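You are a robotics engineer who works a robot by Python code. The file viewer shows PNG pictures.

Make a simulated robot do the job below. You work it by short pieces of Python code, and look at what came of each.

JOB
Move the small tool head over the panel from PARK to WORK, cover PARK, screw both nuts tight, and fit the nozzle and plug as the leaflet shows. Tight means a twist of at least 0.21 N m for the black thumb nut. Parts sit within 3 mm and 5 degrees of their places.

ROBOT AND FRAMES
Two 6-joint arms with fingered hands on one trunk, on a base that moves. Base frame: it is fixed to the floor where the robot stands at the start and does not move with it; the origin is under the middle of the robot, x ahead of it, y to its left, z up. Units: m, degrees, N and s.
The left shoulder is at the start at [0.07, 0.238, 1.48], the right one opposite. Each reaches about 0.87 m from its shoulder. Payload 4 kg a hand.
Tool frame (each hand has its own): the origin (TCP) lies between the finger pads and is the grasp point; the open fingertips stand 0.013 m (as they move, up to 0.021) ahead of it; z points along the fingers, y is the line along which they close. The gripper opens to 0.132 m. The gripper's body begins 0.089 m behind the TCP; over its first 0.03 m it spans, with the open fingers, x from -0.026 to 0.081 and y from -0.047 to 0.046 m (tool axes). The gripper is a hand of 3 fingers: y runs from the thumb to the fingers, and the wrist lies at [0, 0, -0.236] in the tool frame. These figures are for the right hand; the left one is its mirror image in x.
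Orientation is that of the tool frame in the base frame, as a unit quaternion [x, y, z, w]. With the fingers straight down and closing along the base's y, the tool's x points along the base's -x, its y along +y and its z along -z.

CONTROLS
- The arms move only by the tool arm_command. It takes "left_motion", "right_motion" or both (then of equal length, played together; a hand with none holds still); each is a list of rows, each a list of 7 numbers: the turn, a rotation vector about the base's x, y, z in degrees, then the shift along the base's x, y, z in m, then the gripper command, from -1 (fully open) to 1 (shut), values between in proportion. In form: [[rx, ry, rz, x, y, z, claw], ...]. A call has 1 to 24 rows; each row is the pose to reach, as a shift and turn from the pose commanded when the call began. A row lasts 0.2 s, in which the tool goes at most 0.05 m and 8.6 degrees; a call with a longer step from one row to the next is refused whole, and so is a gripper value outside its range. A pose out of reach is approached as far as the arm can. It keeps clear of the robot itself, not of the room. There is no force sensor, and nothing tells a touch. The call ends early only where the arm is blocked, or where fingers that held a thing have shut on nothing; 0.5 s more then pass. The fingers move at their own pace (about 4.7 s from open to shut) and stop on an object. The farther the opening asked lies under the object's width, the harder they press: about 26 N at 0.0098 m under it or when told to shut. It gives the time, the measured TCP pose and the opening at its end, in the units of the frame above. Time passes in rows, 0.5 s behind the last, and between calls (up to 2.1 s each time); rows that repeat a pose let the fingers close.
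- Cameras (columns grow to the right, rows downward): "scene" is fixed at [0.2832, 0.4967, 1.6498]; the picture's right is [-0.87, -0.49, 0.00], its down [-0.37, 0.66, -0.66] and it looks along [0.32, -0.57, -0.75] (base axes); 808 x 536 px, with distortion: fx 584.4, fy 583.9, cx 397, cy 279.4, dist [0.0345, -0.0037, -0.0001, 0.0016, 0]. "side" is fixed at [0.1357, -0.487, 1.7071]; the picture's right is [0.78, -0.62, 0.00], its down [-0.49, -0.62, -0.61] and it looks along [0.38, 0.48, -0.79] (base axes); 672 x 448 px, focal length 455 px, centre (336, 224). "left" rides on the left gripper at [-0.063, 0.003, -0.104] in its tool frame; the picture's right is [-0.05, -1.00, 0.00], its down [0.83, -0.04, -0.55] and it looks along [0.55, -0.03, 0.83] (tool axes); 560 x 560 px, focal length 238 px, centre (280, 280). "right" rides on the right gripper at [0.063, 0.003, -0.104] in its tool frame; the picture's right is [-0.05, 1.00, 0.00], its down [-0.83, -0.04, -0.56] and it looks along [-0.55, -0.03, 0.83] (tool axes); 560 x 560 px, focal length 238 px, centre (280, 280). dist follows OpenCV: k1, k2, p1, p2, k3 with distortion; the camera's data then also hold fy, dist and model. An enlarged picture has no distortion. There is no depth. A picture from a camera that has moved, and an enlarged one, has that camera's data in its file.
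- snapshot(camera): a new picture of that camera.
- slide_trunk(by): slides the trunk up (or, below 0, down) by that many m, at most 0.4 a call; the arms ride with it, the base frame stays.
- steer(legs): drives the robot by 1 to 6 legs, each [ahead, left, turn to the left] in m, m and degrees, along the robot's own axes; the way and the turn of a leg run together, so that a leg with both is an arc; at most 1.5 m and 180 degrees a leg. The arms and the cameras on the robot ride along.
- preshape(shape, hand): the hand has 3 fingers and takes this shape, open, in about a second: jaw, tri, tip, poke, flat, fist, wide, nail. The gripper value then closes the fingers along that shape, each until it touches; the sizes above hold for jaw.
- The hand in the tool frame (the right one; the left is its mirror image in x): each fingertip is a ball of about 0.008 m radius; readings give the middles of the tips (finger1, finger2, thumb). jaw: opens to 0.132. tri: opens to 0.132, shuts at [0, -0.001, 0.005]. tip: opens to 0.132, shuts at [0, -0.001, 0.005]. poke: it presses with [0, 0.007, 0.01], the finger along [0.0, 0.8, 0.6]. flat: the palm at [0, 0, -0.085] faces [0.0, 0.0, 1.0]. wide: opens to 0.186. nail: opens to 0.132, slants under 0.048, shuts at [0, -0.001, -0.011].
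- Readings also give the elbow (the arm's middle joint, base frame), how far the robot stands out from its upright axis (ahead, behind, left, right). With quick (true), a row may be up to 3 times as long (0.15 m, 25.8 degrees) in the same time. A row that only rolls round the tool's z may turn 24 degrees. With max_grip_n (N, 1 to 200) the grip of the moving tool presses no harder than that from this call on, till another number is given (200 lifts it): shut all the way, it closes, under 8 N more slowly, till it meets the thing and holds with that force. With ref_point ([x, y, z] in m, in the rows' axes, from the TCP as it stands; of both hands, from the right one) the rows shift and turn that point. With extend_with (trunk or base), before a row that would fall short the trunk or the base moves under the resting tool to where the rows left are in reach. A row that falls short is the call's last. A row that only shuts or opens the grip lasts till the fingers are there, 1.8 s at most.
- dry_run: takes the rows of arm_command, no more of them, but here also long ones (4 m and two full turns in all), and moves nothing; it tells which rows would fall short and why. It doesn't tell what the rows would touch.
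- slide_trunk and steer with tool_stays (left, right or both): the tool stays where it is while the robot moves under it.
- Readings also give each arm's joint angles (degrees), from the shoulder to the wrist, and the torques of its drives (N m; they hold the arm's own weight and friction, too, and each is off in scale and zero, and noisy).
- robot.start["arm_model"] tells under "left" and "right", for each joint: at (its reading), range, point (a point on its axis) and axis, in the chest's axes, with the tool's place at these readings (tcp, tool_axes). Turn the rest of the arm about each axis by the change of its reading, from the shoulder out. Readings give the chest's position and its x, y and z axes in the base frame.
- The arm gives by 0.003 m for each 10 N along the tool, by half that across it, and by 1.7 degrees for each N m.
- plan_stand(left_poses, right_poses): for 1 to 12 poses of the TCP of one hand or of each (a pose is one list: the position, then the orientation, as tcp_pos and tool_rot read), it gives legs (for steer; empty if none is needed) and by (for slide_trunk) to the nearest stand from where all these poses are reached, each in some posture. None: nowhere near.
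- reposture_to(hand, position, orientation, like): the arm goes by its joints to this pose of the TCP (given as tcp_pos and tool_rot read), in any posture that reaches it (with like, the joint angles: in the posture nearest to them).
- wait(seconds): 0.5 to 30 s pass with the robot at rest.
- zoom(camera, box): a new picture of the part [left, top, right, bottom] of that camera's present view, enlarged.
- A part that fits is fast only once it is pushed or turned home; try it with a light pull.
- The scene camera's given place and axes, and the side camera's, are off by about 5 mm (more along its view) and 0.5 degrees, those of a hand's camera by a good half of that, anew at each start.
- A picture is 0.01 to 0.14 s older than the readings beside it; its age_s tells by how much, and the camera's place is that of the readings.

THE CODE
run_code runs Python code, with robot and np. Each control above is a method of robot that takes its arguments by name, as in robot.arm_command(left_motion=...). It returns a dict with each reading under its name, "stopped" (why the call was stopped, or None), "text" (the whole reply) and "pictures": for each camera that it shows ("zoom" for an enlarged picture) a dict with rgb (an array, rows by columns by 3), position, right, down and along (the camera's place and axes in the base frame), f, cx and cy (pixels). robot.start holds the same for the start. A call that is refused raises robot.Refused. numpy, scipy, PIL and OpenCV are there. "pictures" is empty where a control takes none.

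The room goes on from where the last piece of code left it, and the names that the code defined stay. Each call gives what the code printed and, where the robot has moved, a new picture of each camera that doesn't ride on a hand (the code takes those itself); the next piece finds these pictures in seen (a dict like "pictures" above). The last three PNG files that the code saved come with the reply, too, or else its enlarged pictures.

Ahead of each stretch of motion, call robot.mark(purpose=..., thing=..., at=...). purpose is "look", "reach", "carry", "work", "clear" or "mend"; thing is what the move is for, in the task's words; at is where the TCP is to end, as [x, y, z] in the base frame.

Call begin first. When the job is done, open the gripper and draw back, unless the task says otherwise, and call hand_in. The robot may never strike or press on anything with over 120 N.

Request:
begin()

```text
The code runs in /workdir/runs/start0.
clock: 0.0
left_tcp_pos: [0.4075, 0.2449, 0.9865]
left_tool_rot: [0.0, 1.0, 0.001, -0.001]
left_gripper_width: 0.1319
left_shape: jaw
left_fingertips: [[-0.0123, 0.0741, 0.0052], [0.0125, 0.0746, 0.0051], [-0.0004, -0.0757, 0.004]]
left_joint angles: [-0.8, 1.8, 0.0, 108.1, 1.9, -107.2, 90.6]
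left_joint torques: [10.11, 0.02, -0.04, 6.5, -0.01, 0.02, -0.03]
left_elbow: [0.0961, 0.2491, 1.16]
right_tcp_pos: [0.3884, -0.4615, 1.1378]
right_tool_rot: [0.001, 1.0, 0.001, -0.002]
right_gripper_width: 0.132
right_shape: jaw
right_fingertips: [[0.0118, 0.0746, 0.0046], [-0.0127, 0.0739, 0.0048], [0.0003, -0.0753, 0.0043]]
right_joint angles: [-12.2, 80.9, 0.0, 113.0, 76.9, -82.3, -67.1]
right_joint torques: [3.32, 10.34, -0.01, 0.94, 0.02, -0.04, 0.13]
right_elbow: [0.0893, -0.5528, 1.423]
trunk travel left (down, up): [-0.925, 0.015]
robot x, y, heading: [-0.0019, -0.0034, -0.2]
stands out: [0.495, 0.235, 0.328, 0.625]
chest position: [0.0019, -0.0022, 1.4794]
chest axes: [[1.0, 0.0, -0.0016], [0.0, 1.0, 0.001], [0.0016, -0.001, 1.0]]
at 0 s; pictures: scene, side
```

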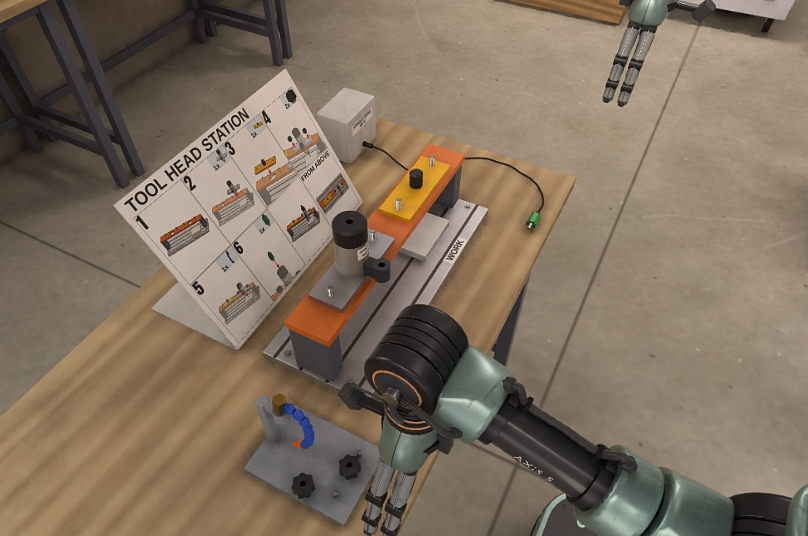

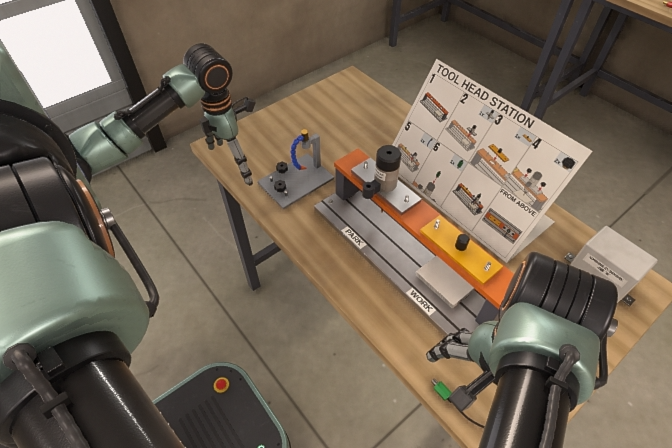

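```python
import numpy as np, cv2
from PIL import Image
print(robot.start.keys())
r=robot.zoom(camera="side", box=[390,50,600,270])
p=r['pictures']['zoom']; print(p['rgb'].shape, {k:v for k,v in p.items() if k!='rgb'})
r=robot.zoom(camera="scene", box=[105,60,375,355])
print(robot.start['arm_model'])
```

```text
dict_keys(['stopped', 'text', 'clock', 'left_tcp_pos', 'left_tool_rot', 'left_gripper_width', 'left_shape', 'left_fingertips', 'left_joint angles', 'left_joint torques', 'left_elbow', 'right_tcp_pos', 'right_tool_rot', 'right_gripper_width', 'right_shape', 'right_fingertips', 'right_joint angles', 'right_joint torques', 'right_elbow', 'trunk travel left (down, up)', 'robot x, y, heading', 'stands out', 'chest position', 'chest axes', 'pictures', 'arm_model'])
(448, 672, 3) {'position': array([ 0.1357, -0.487 ,  1.7071]), 'right': array([ 0.7846, -0.62  ,  0.    ]), 'down': array([-0.4894, -0.6193, -0.614 ]), 'along': array([ 0.3806,  0.4817, -0.7893]), 'f': 927.4, 'cx': 12.2, 'cy': 354.3, 'age_s': 0.024}
{'left': {'at': [-0.84, 1.8, 0.0, 108.1, 1.88, -107.2, 90.59], 'range': [[-66.0, 170.0], [-23.0, 147.0], [0.0, 0.0], [2.0, 144.0], [-164.0, 164.0], [-115.0, 115.0], [-172.0, 172.0]], 'point': [[0.0676, 0.1694, 0.0004], [0.0676, 0.2392, 0.0003], [0.0663, 0.2421, -0.0958], [0.0933, 0.2489, -0.3205], [0.1986, 0.2488, -0.3189], [0.4033, 0.2468, -0.255], [0.4035, 0.2468, -0.31]], 'axis': [[0.0, -1.0, 0.001], [0.9999, 0.0, -0.0131], [0.0, 0.0, 0.0], [-0.0004, -0.9995, -0.0304], [-0.9545, 0.0094, -0.298], [-0.0102, -0.9999, 0.0009], [-0.0024, 0.0009, 1.0]], 'slides': [False, False, False, False, False, False, False], 'tcp': [0.4039, 0.2466, -0.4913], 'tool_axes': [[-1.0, -0.0001, -0.0024], [-0.0001, 1.0, -0.0009], [0.0024, -0.0009, -1.0]]}, 'right': {'at': [-12.21, 80.9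, 0.0, 112.96, 76.87, -82.25, -67.13], 'range': [[-66.0, 170.0], [-23.0, 147.0], [0.0, 0.0], [2.0, 144.0], [-164.0, 164.0], [-115.0, 115.0], [-172.0, 172.0]], 'point': [[0.0676, -0.1663, 0.0007], [0.0676, -0.2361, 0.0008], [0.0644, -0.3311, -0.014], [0.0862, -0.5527, -0.0547], [0.1889, -0.541, -0.0749], [0.3848, -0.4584, -0.1035], [0.3849, -0.4585, -0.1585]], 'axis': [[0.0, -1.0, 0.001], [-0.9777, 0.0002, 0.2098], [0.0, 0.0, 0.0], [0.2072, -0.1572, 0.9656], [0.9132, 0.3851, -0.1333], [0.3888, -0.9213, 0.0018], [0.0022, -0.0011, -1.0]], 'slides': [False, False, False, False, False, False, False], 'tcp': [0.3853, -0.4587, -0.3398], 'tool_axes': [[-1.0, -0.0002, -0.0022], [-0.0002, 1.0, -0.0011], [0.0022, -0.0011, -1.0]]}}
at 0 s; pictures: 002_zoom.png, 003_zoom.png
```

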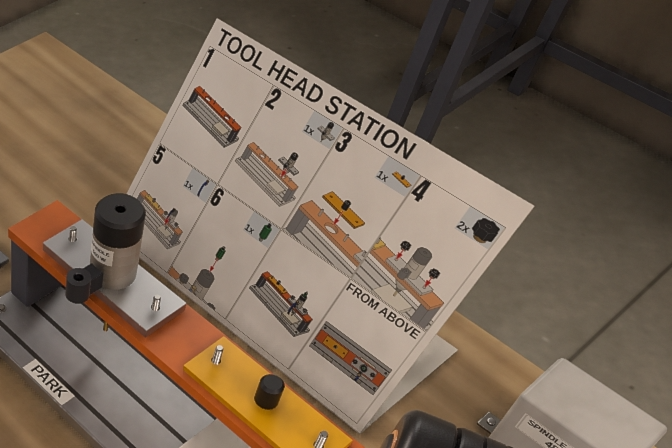

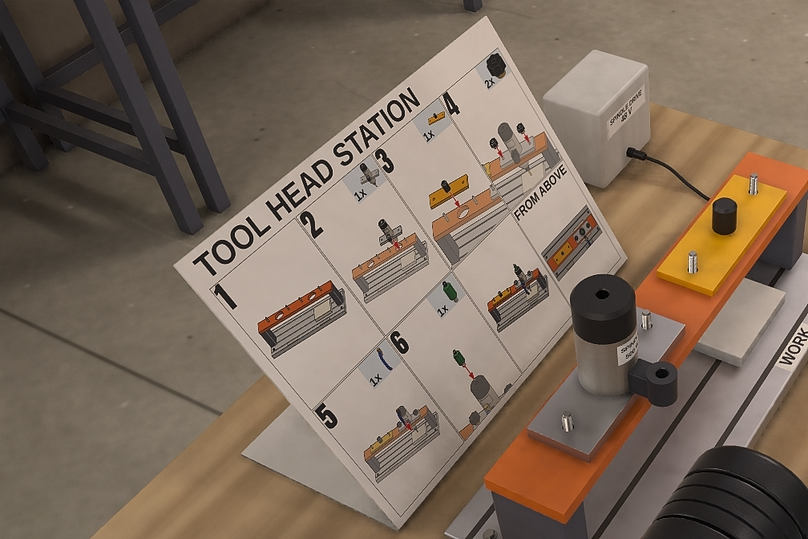

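```python
def Z(cam,box):
    return robot.zoom(camera=cam, box=list(box))['pictures']['zoom']
def save(name,rgb): Image.fromarray(rgb).save(name)
def ray(p,u,v):
    if 'dist' in p and p.get('dist') is not None:
        K=np.array([[p['f'],0,p['cx']],[0,p.get('fy',p['f']),p['cy']],[0,0,1]])
        x,y=cv2.undistortPoints(np.array([[[u,v]]],float),K,np.array(p['dist'],float))[0,0]
    else:
        x,y=(u-p['cx'])/p['f'],(v-p['cy'])/p['f']
    d=x*np.array(p['right'])+y*np.array(p['down'])+np.array(p['along'])
    return np.array(p['position'],float),d/np.linalg.norm(d)
def proj(p,X):
    X=np.atleast_2d(np.array(X,float))-np.array(p['position'])
    c=np.stack([X@np.array(p['right']),X@np.array(p['down']),X@np.array(p['along'])],1)
    if 'dist' in p and p.get('dist') is not None:
        K=np.array([[p['f'],0,p['cx']],[0,p.get('fy',p['f']),p['cy']],[0,0,1]])
        return cv2.projectPoints(c,np.zeros(3),np.zeros(3),K,np.array(p['dist'],float))[0][:,0]
    return np.stack([p['cx']+p['f']*c[:,0]/c[:,2],p['cy']+p['f']*c[:,1]/c[:,2]],1)
def onz(p,u,v,z):
    o,d=ray(p,u,v); return o+d*(z-o[2])/d[2]
def tri(*obs):
    A=np.zeros((3,3));b=np.zeros(3);L=[]
    for p,u,v in obs:
        o,d=ray(p,u,v);M=np.eye(3)-np.outer(d,d);A+=M;b+=M@o;L.append((o,M))
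    X=np.linalg.solve(A,b)
    return X,[round(float(np.linalg.norm(M@(X-o))),4) for o,M in L]
np.set_printoptions(precision=4,suppress=True)
a=Z('side',[412,70,524,145]); b=Z('side',[480,125,592,200]); c=Z('side',[400,140,512,215]); d=Z('side',[440,175,552,250])
save('a.png',np.vstack([np.hstack([a['rgb'],b['rgb']]),np.hstack([c['rgb'],d['rgb']])]))
a=Z('scene',[150,160,285,250]); b=Z('scene',[220,100,355,190]); c=Z('scene',[185,240,320,330]); d=Z('scene',[240,160,375,250])
print([x['rgb'].shape for x in (a,b,c,d)])
save('b.png',np.vstack([np.hstack([a['rgb'],b['rgb']]),np.hstack([c['rgb'],d['rgb']])]))
```

```text
[(539, 808, 3), (539, 808, 3), (539, 808, 3), (539, 808, 3)]
at 0 s; pictures: a.png, b.png
```

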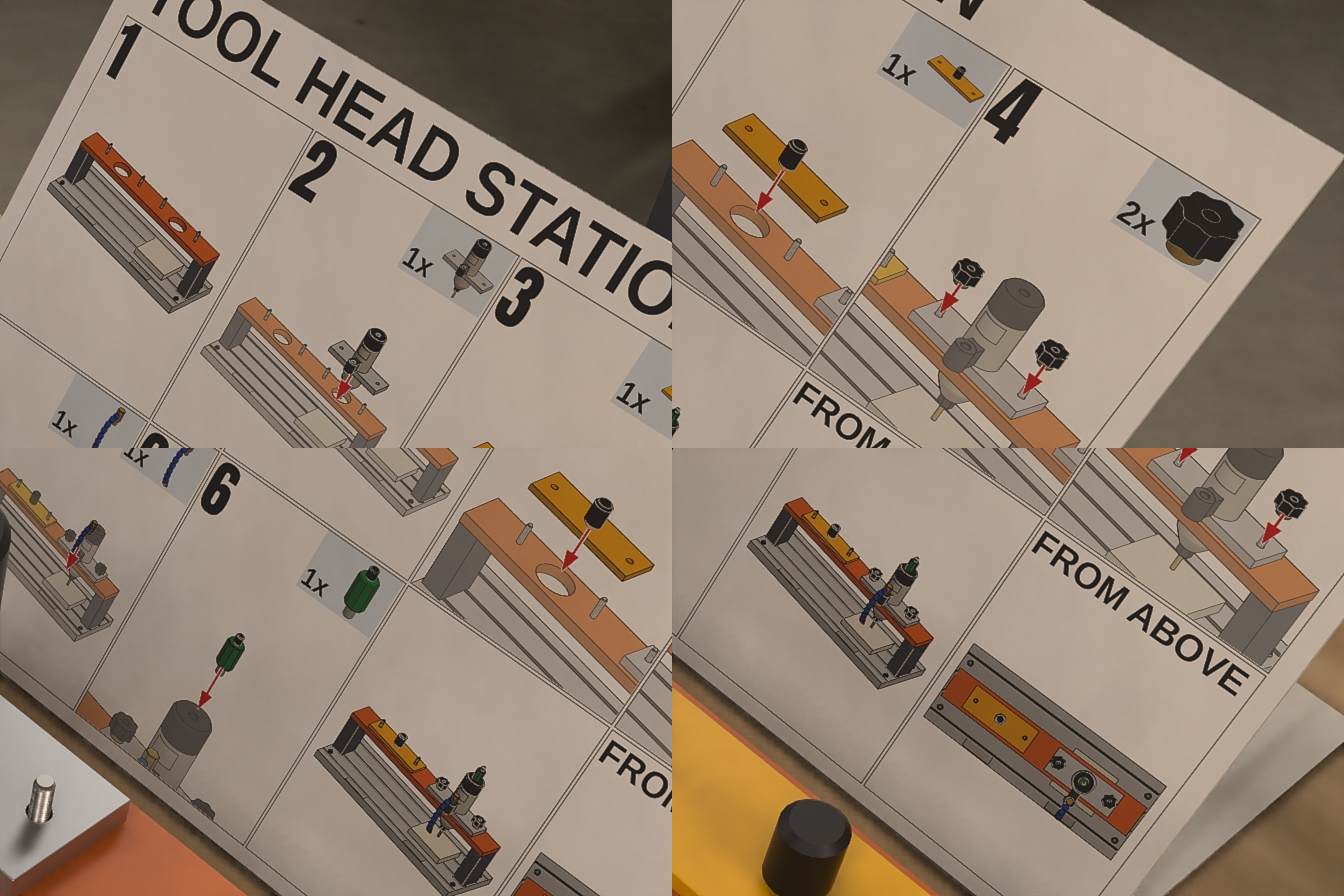

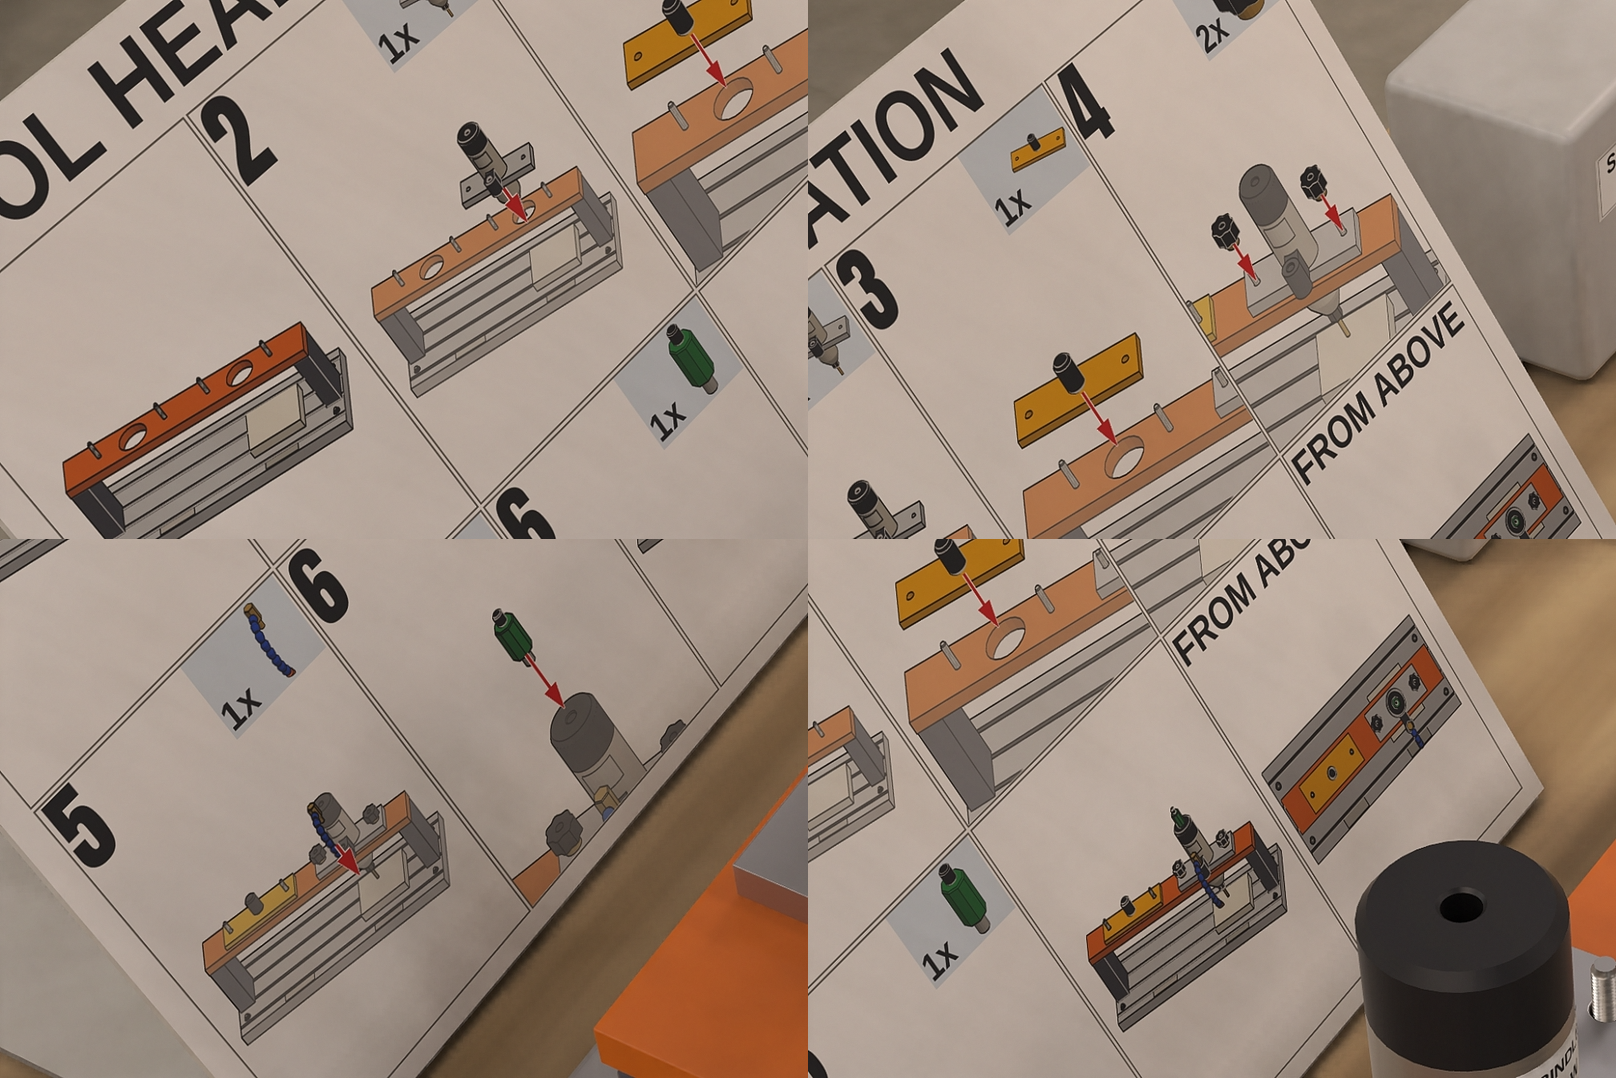

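```python
S={}
S['tray']=Z('scene',[225,385,405,535]); S['head']=Z('scene',[285,200,420,320]); S['cover']=Z('scene',[350,135,485,235]); S['plug']=Z('scene',[450,145,585,240])
D={}
D['tray']=Z('side',[240,122,352,212]); D['head']=Z('side',[325,135,437,225]); D['cover']=Z('side',[405,205,517,295]); D['plug']=Z('side',[400,355,512,440])
save('a.png',np.vstack([np.hstack([S['tray']['rgb'],S['head']['rgb']]),np.hstack([S['cover']['rgb'],S['plug']['rgb']])]))
save('b.png',np.vstack([np.hstack([D['tray']['rgb'],D['head']['rgb']]),np.hstack([D['cover']['rgb'],D['plug']['rgb']])]))
l=robot.snapshot(camera='left')['pictures']['left']; r=robot.snapshot(camera='right')['pictures']['right']
L0,R0=l,r
save('c.png',np.hstack([l['rgb'],r['rgb']]))
```

```text
at 0 s; pictures: a.png, b.png, c.png
```

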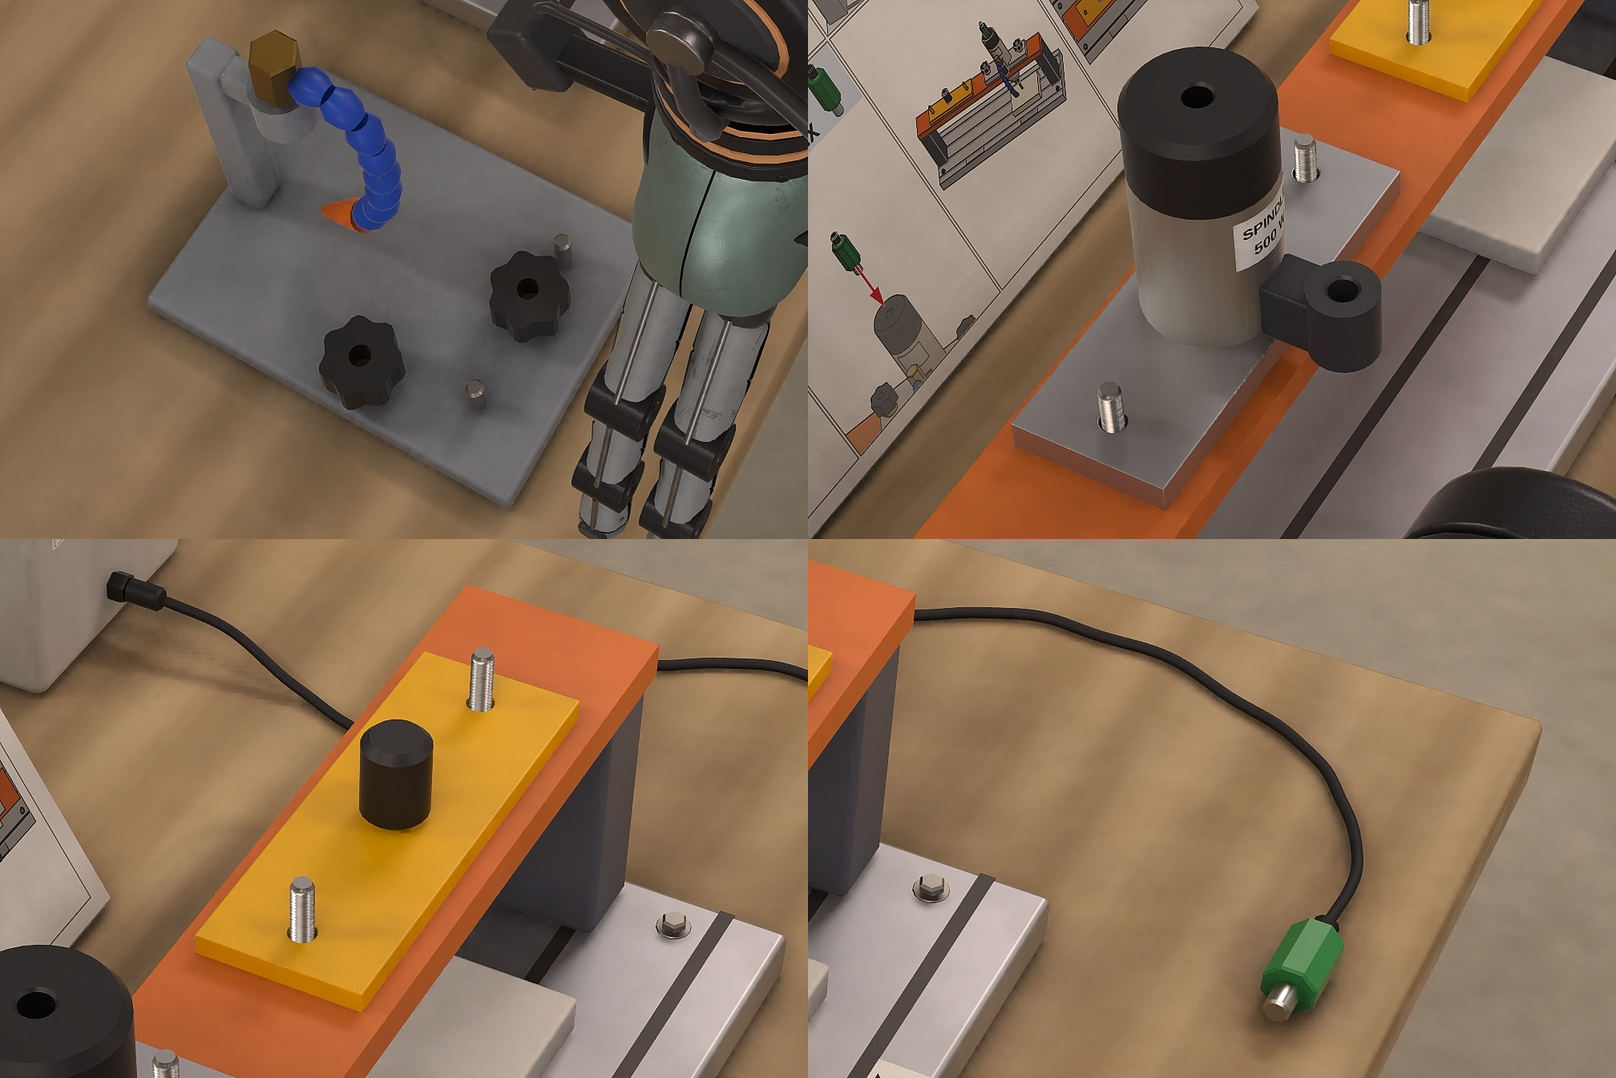

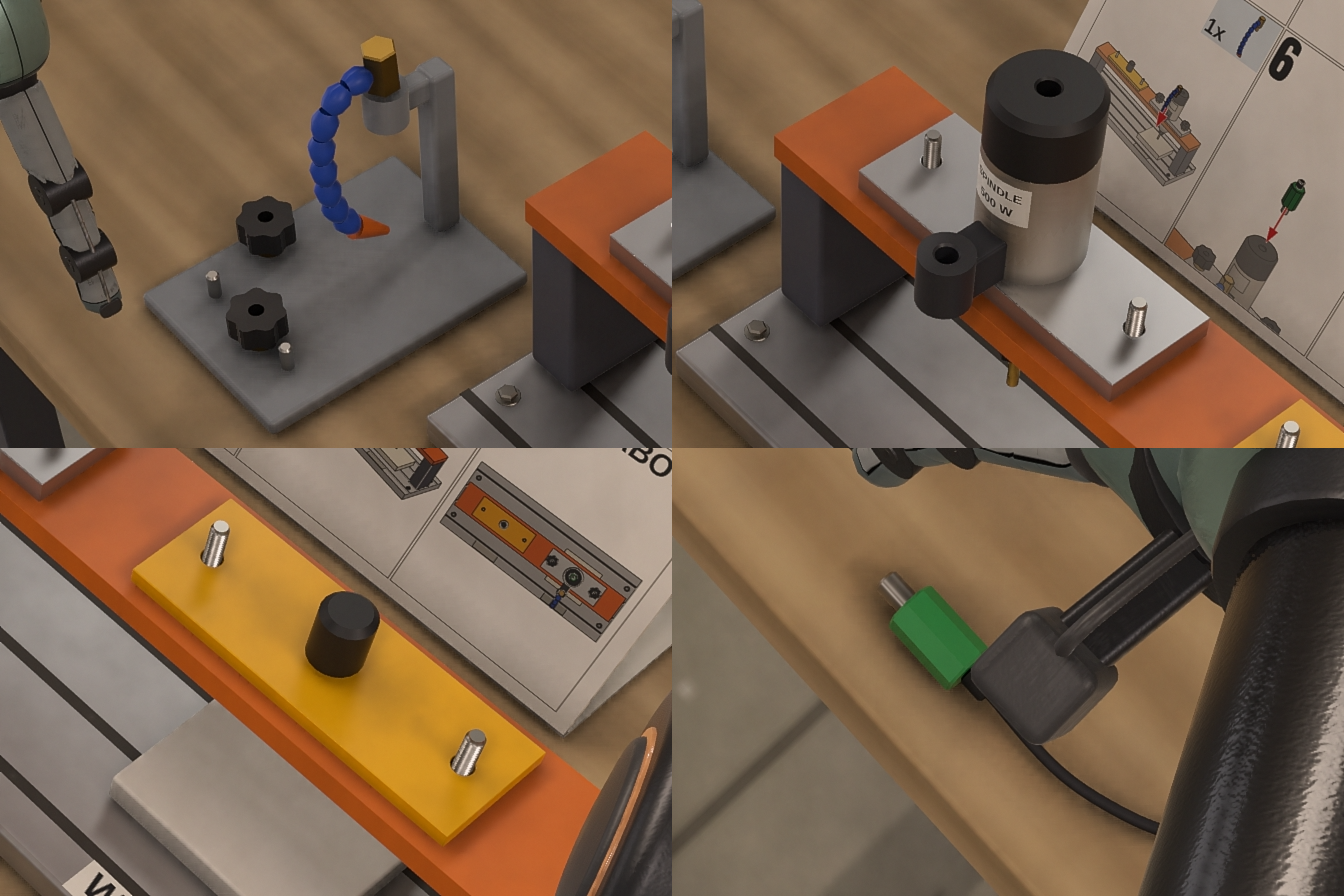

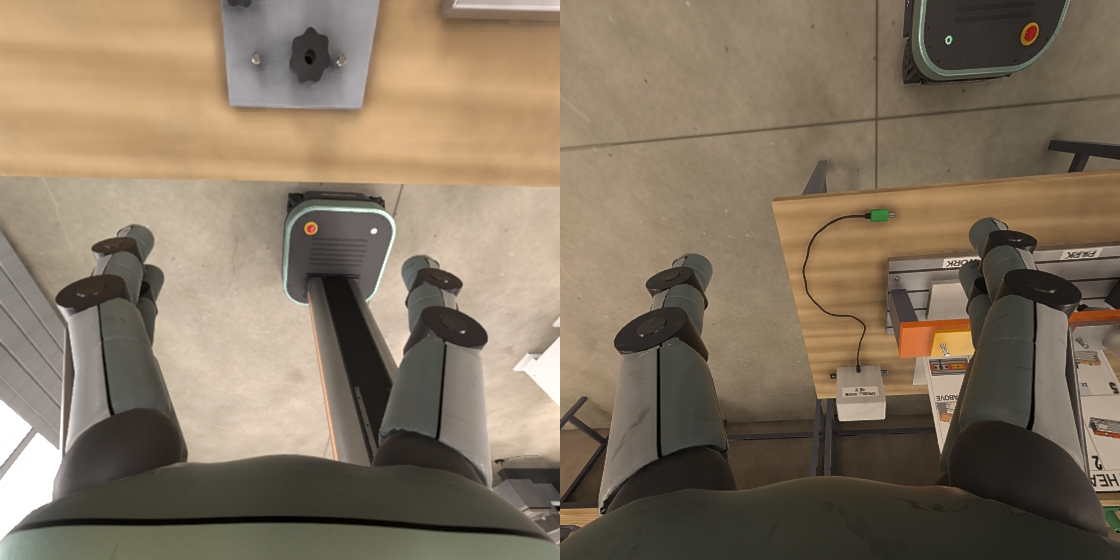

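```python
oS={'tray':(0,0),'head':(808,0),'cover':(0,539),'plug':(808,539)}
oD={'tray':(0,0),'head':(672,0),'cover':(0,448),'plug':(672,448)}
pts={
'headtop':('head',(1197.5,95.5),(1048,87.5)),
'socket':('head',(1343,290),(946,254.5)),
'studP1':('head',(1110,387),(932.5,134.5)),
'studP2':('head',(1305,139),(1138.5,303)),
'studW1':('cover',(302,883),(220,526)),
'studW2':('cover',(483,653),(475,737)),
'knob':('cover',(396,740),(350,612)),
'cov_nl':('cover',(362,995),(133,570)),
'cov_fl':('cover',(196,937),(231,499)),
'cov_nr':('cover',(579,702),(447,836)),
'cov_fr':('cover',(425,652),(545,751)),
'hp_nl':('head',(1165,489),(860,170)),
'hp_fl':('head',(1012,425),(954,114)),
'hp_nr':('head',(1400,174),(1114,385)),
'hex':('tray',(274,50),(378,47.5)),
'nutA':('tray',(360,355),(265,216)),
'nutB':('tray',(527.5,288),(256,310)),
'pegA':('tray',(475,387),(212,276)),
'pegB':('tray',(562.5,241),(285,348)),
'noztip':('tray',(322,209),(388,230)),
'tray_nl':('tray',(510,497),(146,297)),
'tray_fl':('tray',(149,298),(395,158)),
'plugtip':('plug',(1276,1010),(887,580)),
}
P={}
for k,(n,s,d) in pts.items():
    X,e=tri((S[n],s[0]-oS[n][0],s[1]-oS[n][1]),(D[n],d[0]-oD[n][0],d[1]-oD[n][1]))
    P[k]=X; print(k,X,e)
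for k in ['nutB','pegA','pegB','tray_nl']: print(k,proj(L0,P[k]))
print(proj(R0,P['plugtip']),proj(R0,P['studW2']))
print({k:v for k,v in L0.items() if k!='rgb'});print({k:v for k,v in R0.items() if k!='rgb'})
```

```text
headtop [ 0.6491 -0.014   1.0607] [0.0013, 0.0013]
socket [ 0.597  -0.0151  0.9947] [0.0005, 0.0005]
studP1 [0.6479 0.052  0.9833] [0.0007, 0.0007]
studP2 [ 0.6504 -0.0799  0.9845] [0.0013, 0.0013]
studW1 [ 0.6519 -0.167   0.9856] [0.0016, 0.0016]
studW2 [ 0.654  -0.2983  0.9869] [0.0026, 0.0026]
knob [ 0.6534 -0.2328  0.9961] [0.0019, 0.0019]
cov_nl [ 0.6218 -0.1516  0.9642] [0.0012, 0.0012]
cov_fl [ 0.6817 -0.1499  0.9633] [0.0013, 0.0013]
cov_nr [ 0.625  -0.3155  0.9662] [0.0019, 0.0019]
cov_fr [ 0.6842 -0.314   0.9663] [0.0021, 0.0021]
hp_nl [0.6181 0.0679 0.9657] [0.0003, 0.0003]
hp_fl [0.6777 0.0699 0.9647] [0.0006, 0.0006]
hp_nr [ 0.6215 -0.0972  0.9668] [0.0003, 0.0003]
hex [0.6079 0.2357 0.9683] [0.0008, 0.0008]
nutA [0.5568 0.2803 0.8487] [0.0018, 0.0018]
nutB [0.5146 0.2262 0.8494] [0.0018, 0.0018]
pegA [0.5133 0.2671 0.8418] [0.0019, 0.0019]
pegB [0.5145 0.2006 0.8429] [0.0016, 0.0016]
noztip [0.6066 0.2368 0.8423] [0.0008, 0.0008]
tray_nl [0.4841 0.2908 0.8247] [0.0026, 0.0026]
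tray_fl [0.6531 0.2961 0.823 ] [0.0012, 0.0012]
plugtip [ 0.4676 -0.3674  0.8362] [0.0007, 0.0007]
nutB [[311.832  49.175]]
pegA [[257.3819  50.1228]]
pegB [[344.3082  53.8516]]
tray_nl [[232.1489  97.8228]]
[[336.784  215.9243]] [[388.7998 356.0104]]
{'position': array([0.4696, 0.2469, 1.0907]), 'right': array([ 0.0532, -0.9985, -0.0021]), 'down': array([-0.8299, -0.0454,  0.5561]), 'along': array([-0.5554, -0.0279, -0.8312]), 'f': 238.3, 'cx': 280.0, 'cy': 280.0, 'age_s': 0.042}
{'position': array([ 0.326 , -0.4595,  1.2417]), 'right': array([0.0529, 0.9986, 0.0024]), 'down': array([ 0.8313, -0.0454,  0.554 ]), 'along': array([ 0.5533, -0.0272, -0.8326]), 'f': 238.3, 'cx': 280.0, 'cy': 280.0, 'age_s': 0.029}
at 0 s; pictures: none, as the robot has not moved
```

```python
S['lh']=Z('scene',[320,360,470,536]); S['rh']=Z('scene',[570,0,735,110]); D['lh']=Z('side',[170,90,290,190]); D['rh']=Z('side',[415,310,527,410])
save('a.png',np.hstack([S['lh']['rgb'],S['rh']['rgb']]))
save('b.png',np.hstack([D['lh']['rgb'],D['rh']['rgb']]))
LZ={'tray':Z('left',[210,0,390,180])}
RZ={'plug':Z('right',[270,170,370,270]),'st':Z('right',[315,240,445,370]),'park':Z('right',[450,230,560,370])}
print(LZ['tray']['rgb'].shape)
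save('c.png',np.vstack([np.hstack([LZ['tray']['rgb'],RZ['plug']['rgb']]),np.hstack([RZ['st']['rgb'],RZ['park']['rgb']])]))
```

```text
(560, 560, 3)
at 0 s; pictures: a.png, b.png, c.png
```

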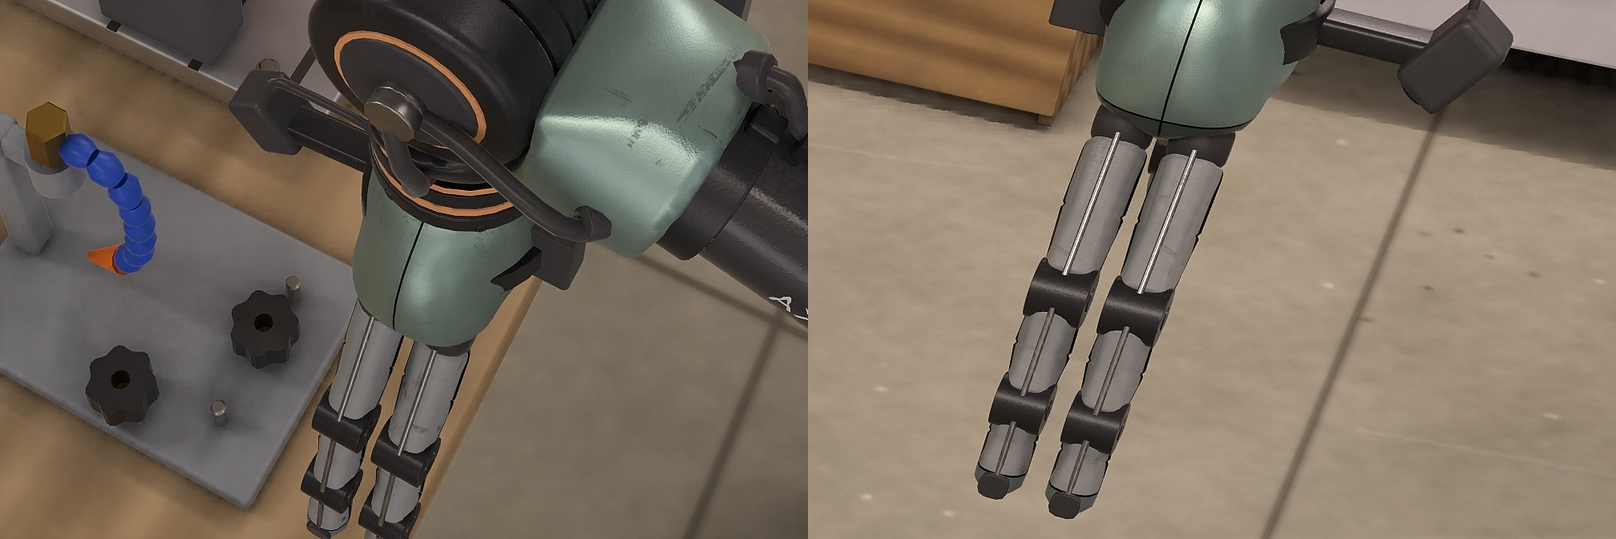

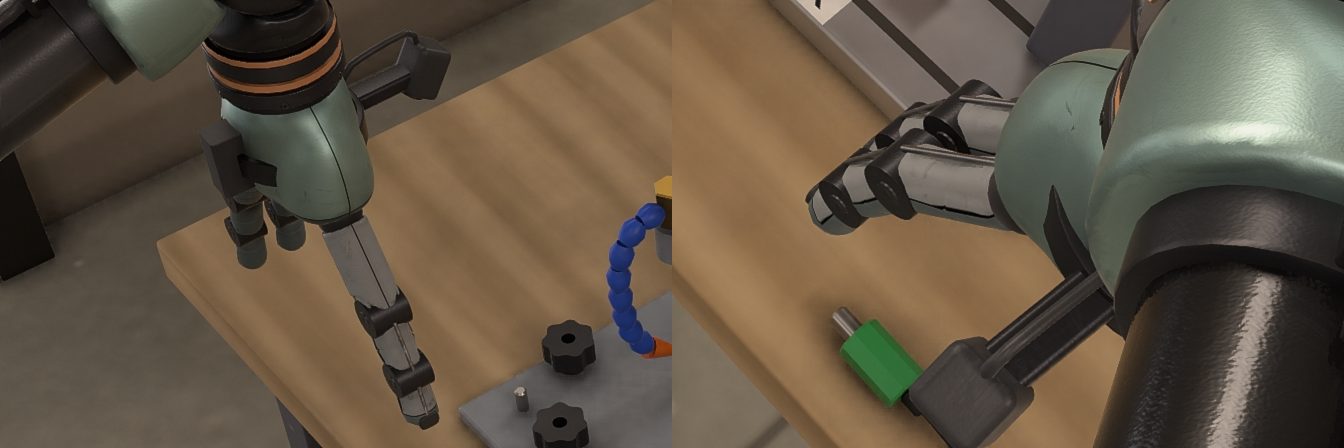

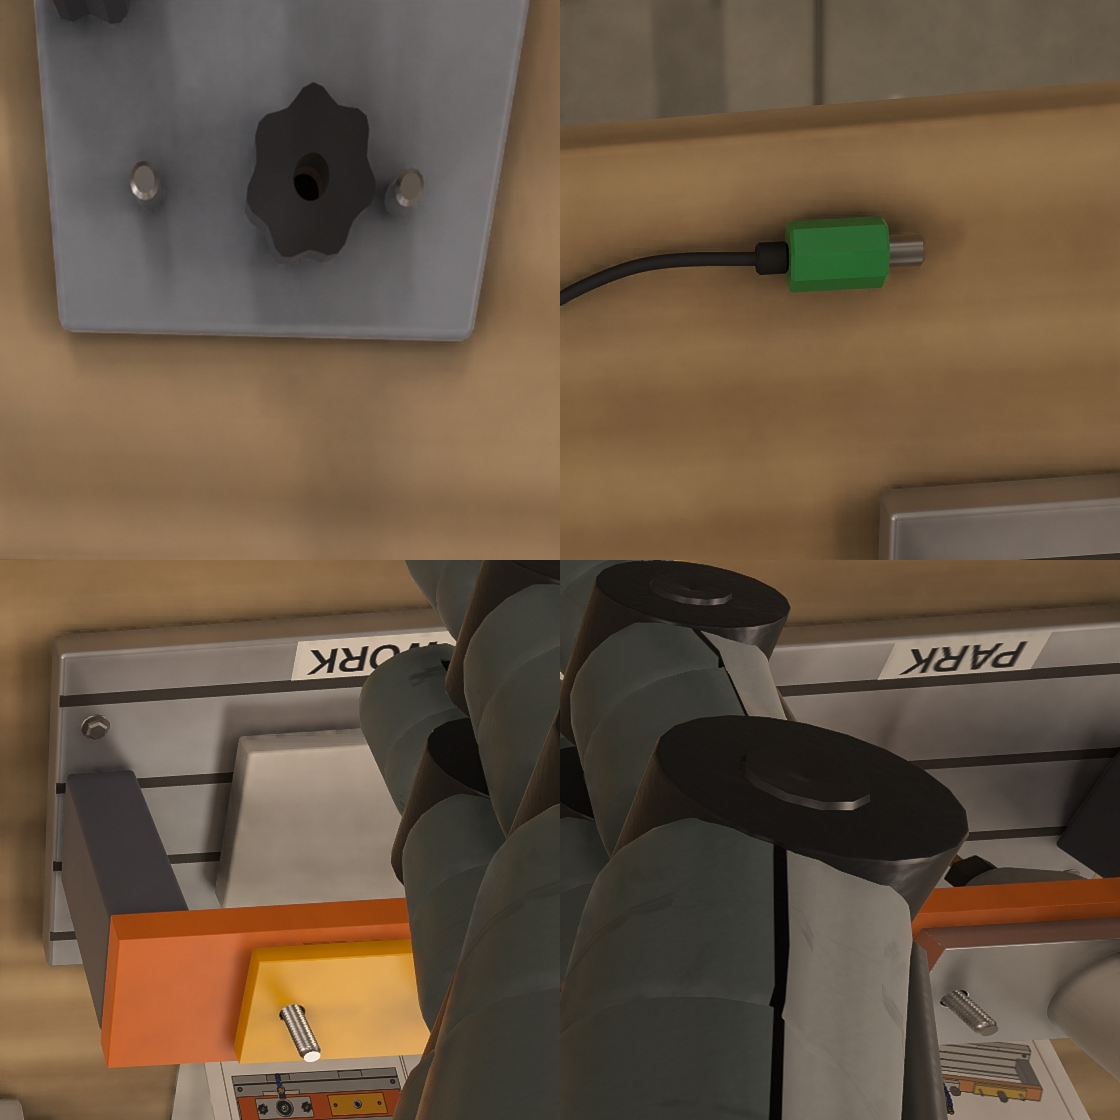

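```python
from scipy.spatial.transform import Rotation as Rot
from scipy.optimize import least_squares
CAL={c:np.zeros(6) for c in ('scene','side','left','right')}
SIZE={'scene':(808,536),'side':(672,448),'left':(560,560),'right':(560,560)}
def Z(cam,box):
    p=dict(robot.zoom(camera=cam, box=[int(round(b)) for b in box])['pictures']['zoom']); p['cam']=cam; return p
def snap(cam):
    p=dict(robot.snapshot(camera=cam)['pictures'][cam]); p['cam']=cam; return p
for dct,c in ((S,'scene'),(D,'side'),(LZ,'left'),(RZ,'right')):
    for p in dct.values(): p['cam']=c
L0=dict(L0,cam='left');R0=dict(R0,cam='right')
def cor(p,cal=None):
    c=(CAL if cal is None else cal)[p['cam']]
    R=np.stack([p['right'],p['down'],p['along']],1)
    U,_,Vt=np.linalg.svd(R);R=U@Vt
    R2=R@Rot.from_rotvec(c[:3]).as_matrix()
    q=dict(p);q['position']=np.array(p['position'])+R@c[3:];q['right'],q['down'],q['along']=R2.T
    return q
def ZX(cam,X,mag=6,base=None):
    b=base or snap(cam)
    b2=dict(cor(b));b2['dist']=None
    u,v=proj(b2,X)[0];W,H=SIZE[cam];w,h=W/mag,H/mag
    l=min(max(u-w/2,0),W-w);t=min(max(v-h/2,0),H-h)
    return Z(cam,[l,t,l+w,t+h])
def patch(p,uv,half=25,sc=6,label='',marks=(),gain=1.0):
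    u,v=uv
    M=np.array([[sc,0,half*sc-sc*u],[0,sc,half*sc-sc*v]],float)
    im=cv2.warpAffine(p['rgb'],M,(2*half*sc,2*half*sc),flags=cv2.INTER_CUBIC)
    if gain!=1: im=(255*(im/255.)**(1/gain)).astype(np.uint8)
    c=half*sc
    for a,b in (((c-14,c),(c-4,c)),((c+4,c),(c+14,c)),((c,c-14),(c,c-4)),((c,c+4),(c,c+14))): cv2.line(im,a,b,(0,255,0),1)
    cv2.putText(im,label,(3,14),cv2.FONT_HERSHEY_SIMPLEX,0.5,(255,0,255),1,cv2.LINE_AA)
    return im
def grid(ims,n):
    ims=list(ims)
    while len(ims)%n: ims.append(np.zeros_like(ims[0]))
    return np.vstack([np.hstack(ims[i:i+n]) for i in range(0,len(ims),n)])
OBS=[]
for k,(n,s,d) in pts.items():
    OBS.append([k,S[n],s[0]-oS[n][0],s[1]-oS[n][1]]);OBS.append([k,D[n],d[0]-oD[n][0],d[1]-oD[n][1]])
OBS+=[['nutB',LZ['tray'],311,176],['pegA',LZ['tray'],143,178],['pegB',LZ['tray'],410,186],['studW2',RZ['st'],312,496],['cov_nr',RZ['st'],258,401],['br_nr',RZ['st'],120,380],['br_fr',RZ['st'],108,508],
['br_nr',S['cover'],658,107],['br_fr',S['cover'],466,47],['studP2',RZ['park'],430,470],['hp_nr',RZ['park'],384,389],['bolt_nr',RZ['st'],96,170],['bolt_nr',S['cover'],674,381]]
ims=[patch(o[1],o[2:],20,6,f"{i} {o[0]}") for i,o in enumerate(OBS)]
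save('a.png',grid(ims[:20],5));save('b.png',grid(ims[20:40],5));save('c.png',grid(ims[40:],5))
```

```text
at 0 s; pictures: a.png, b.png, c.png
```

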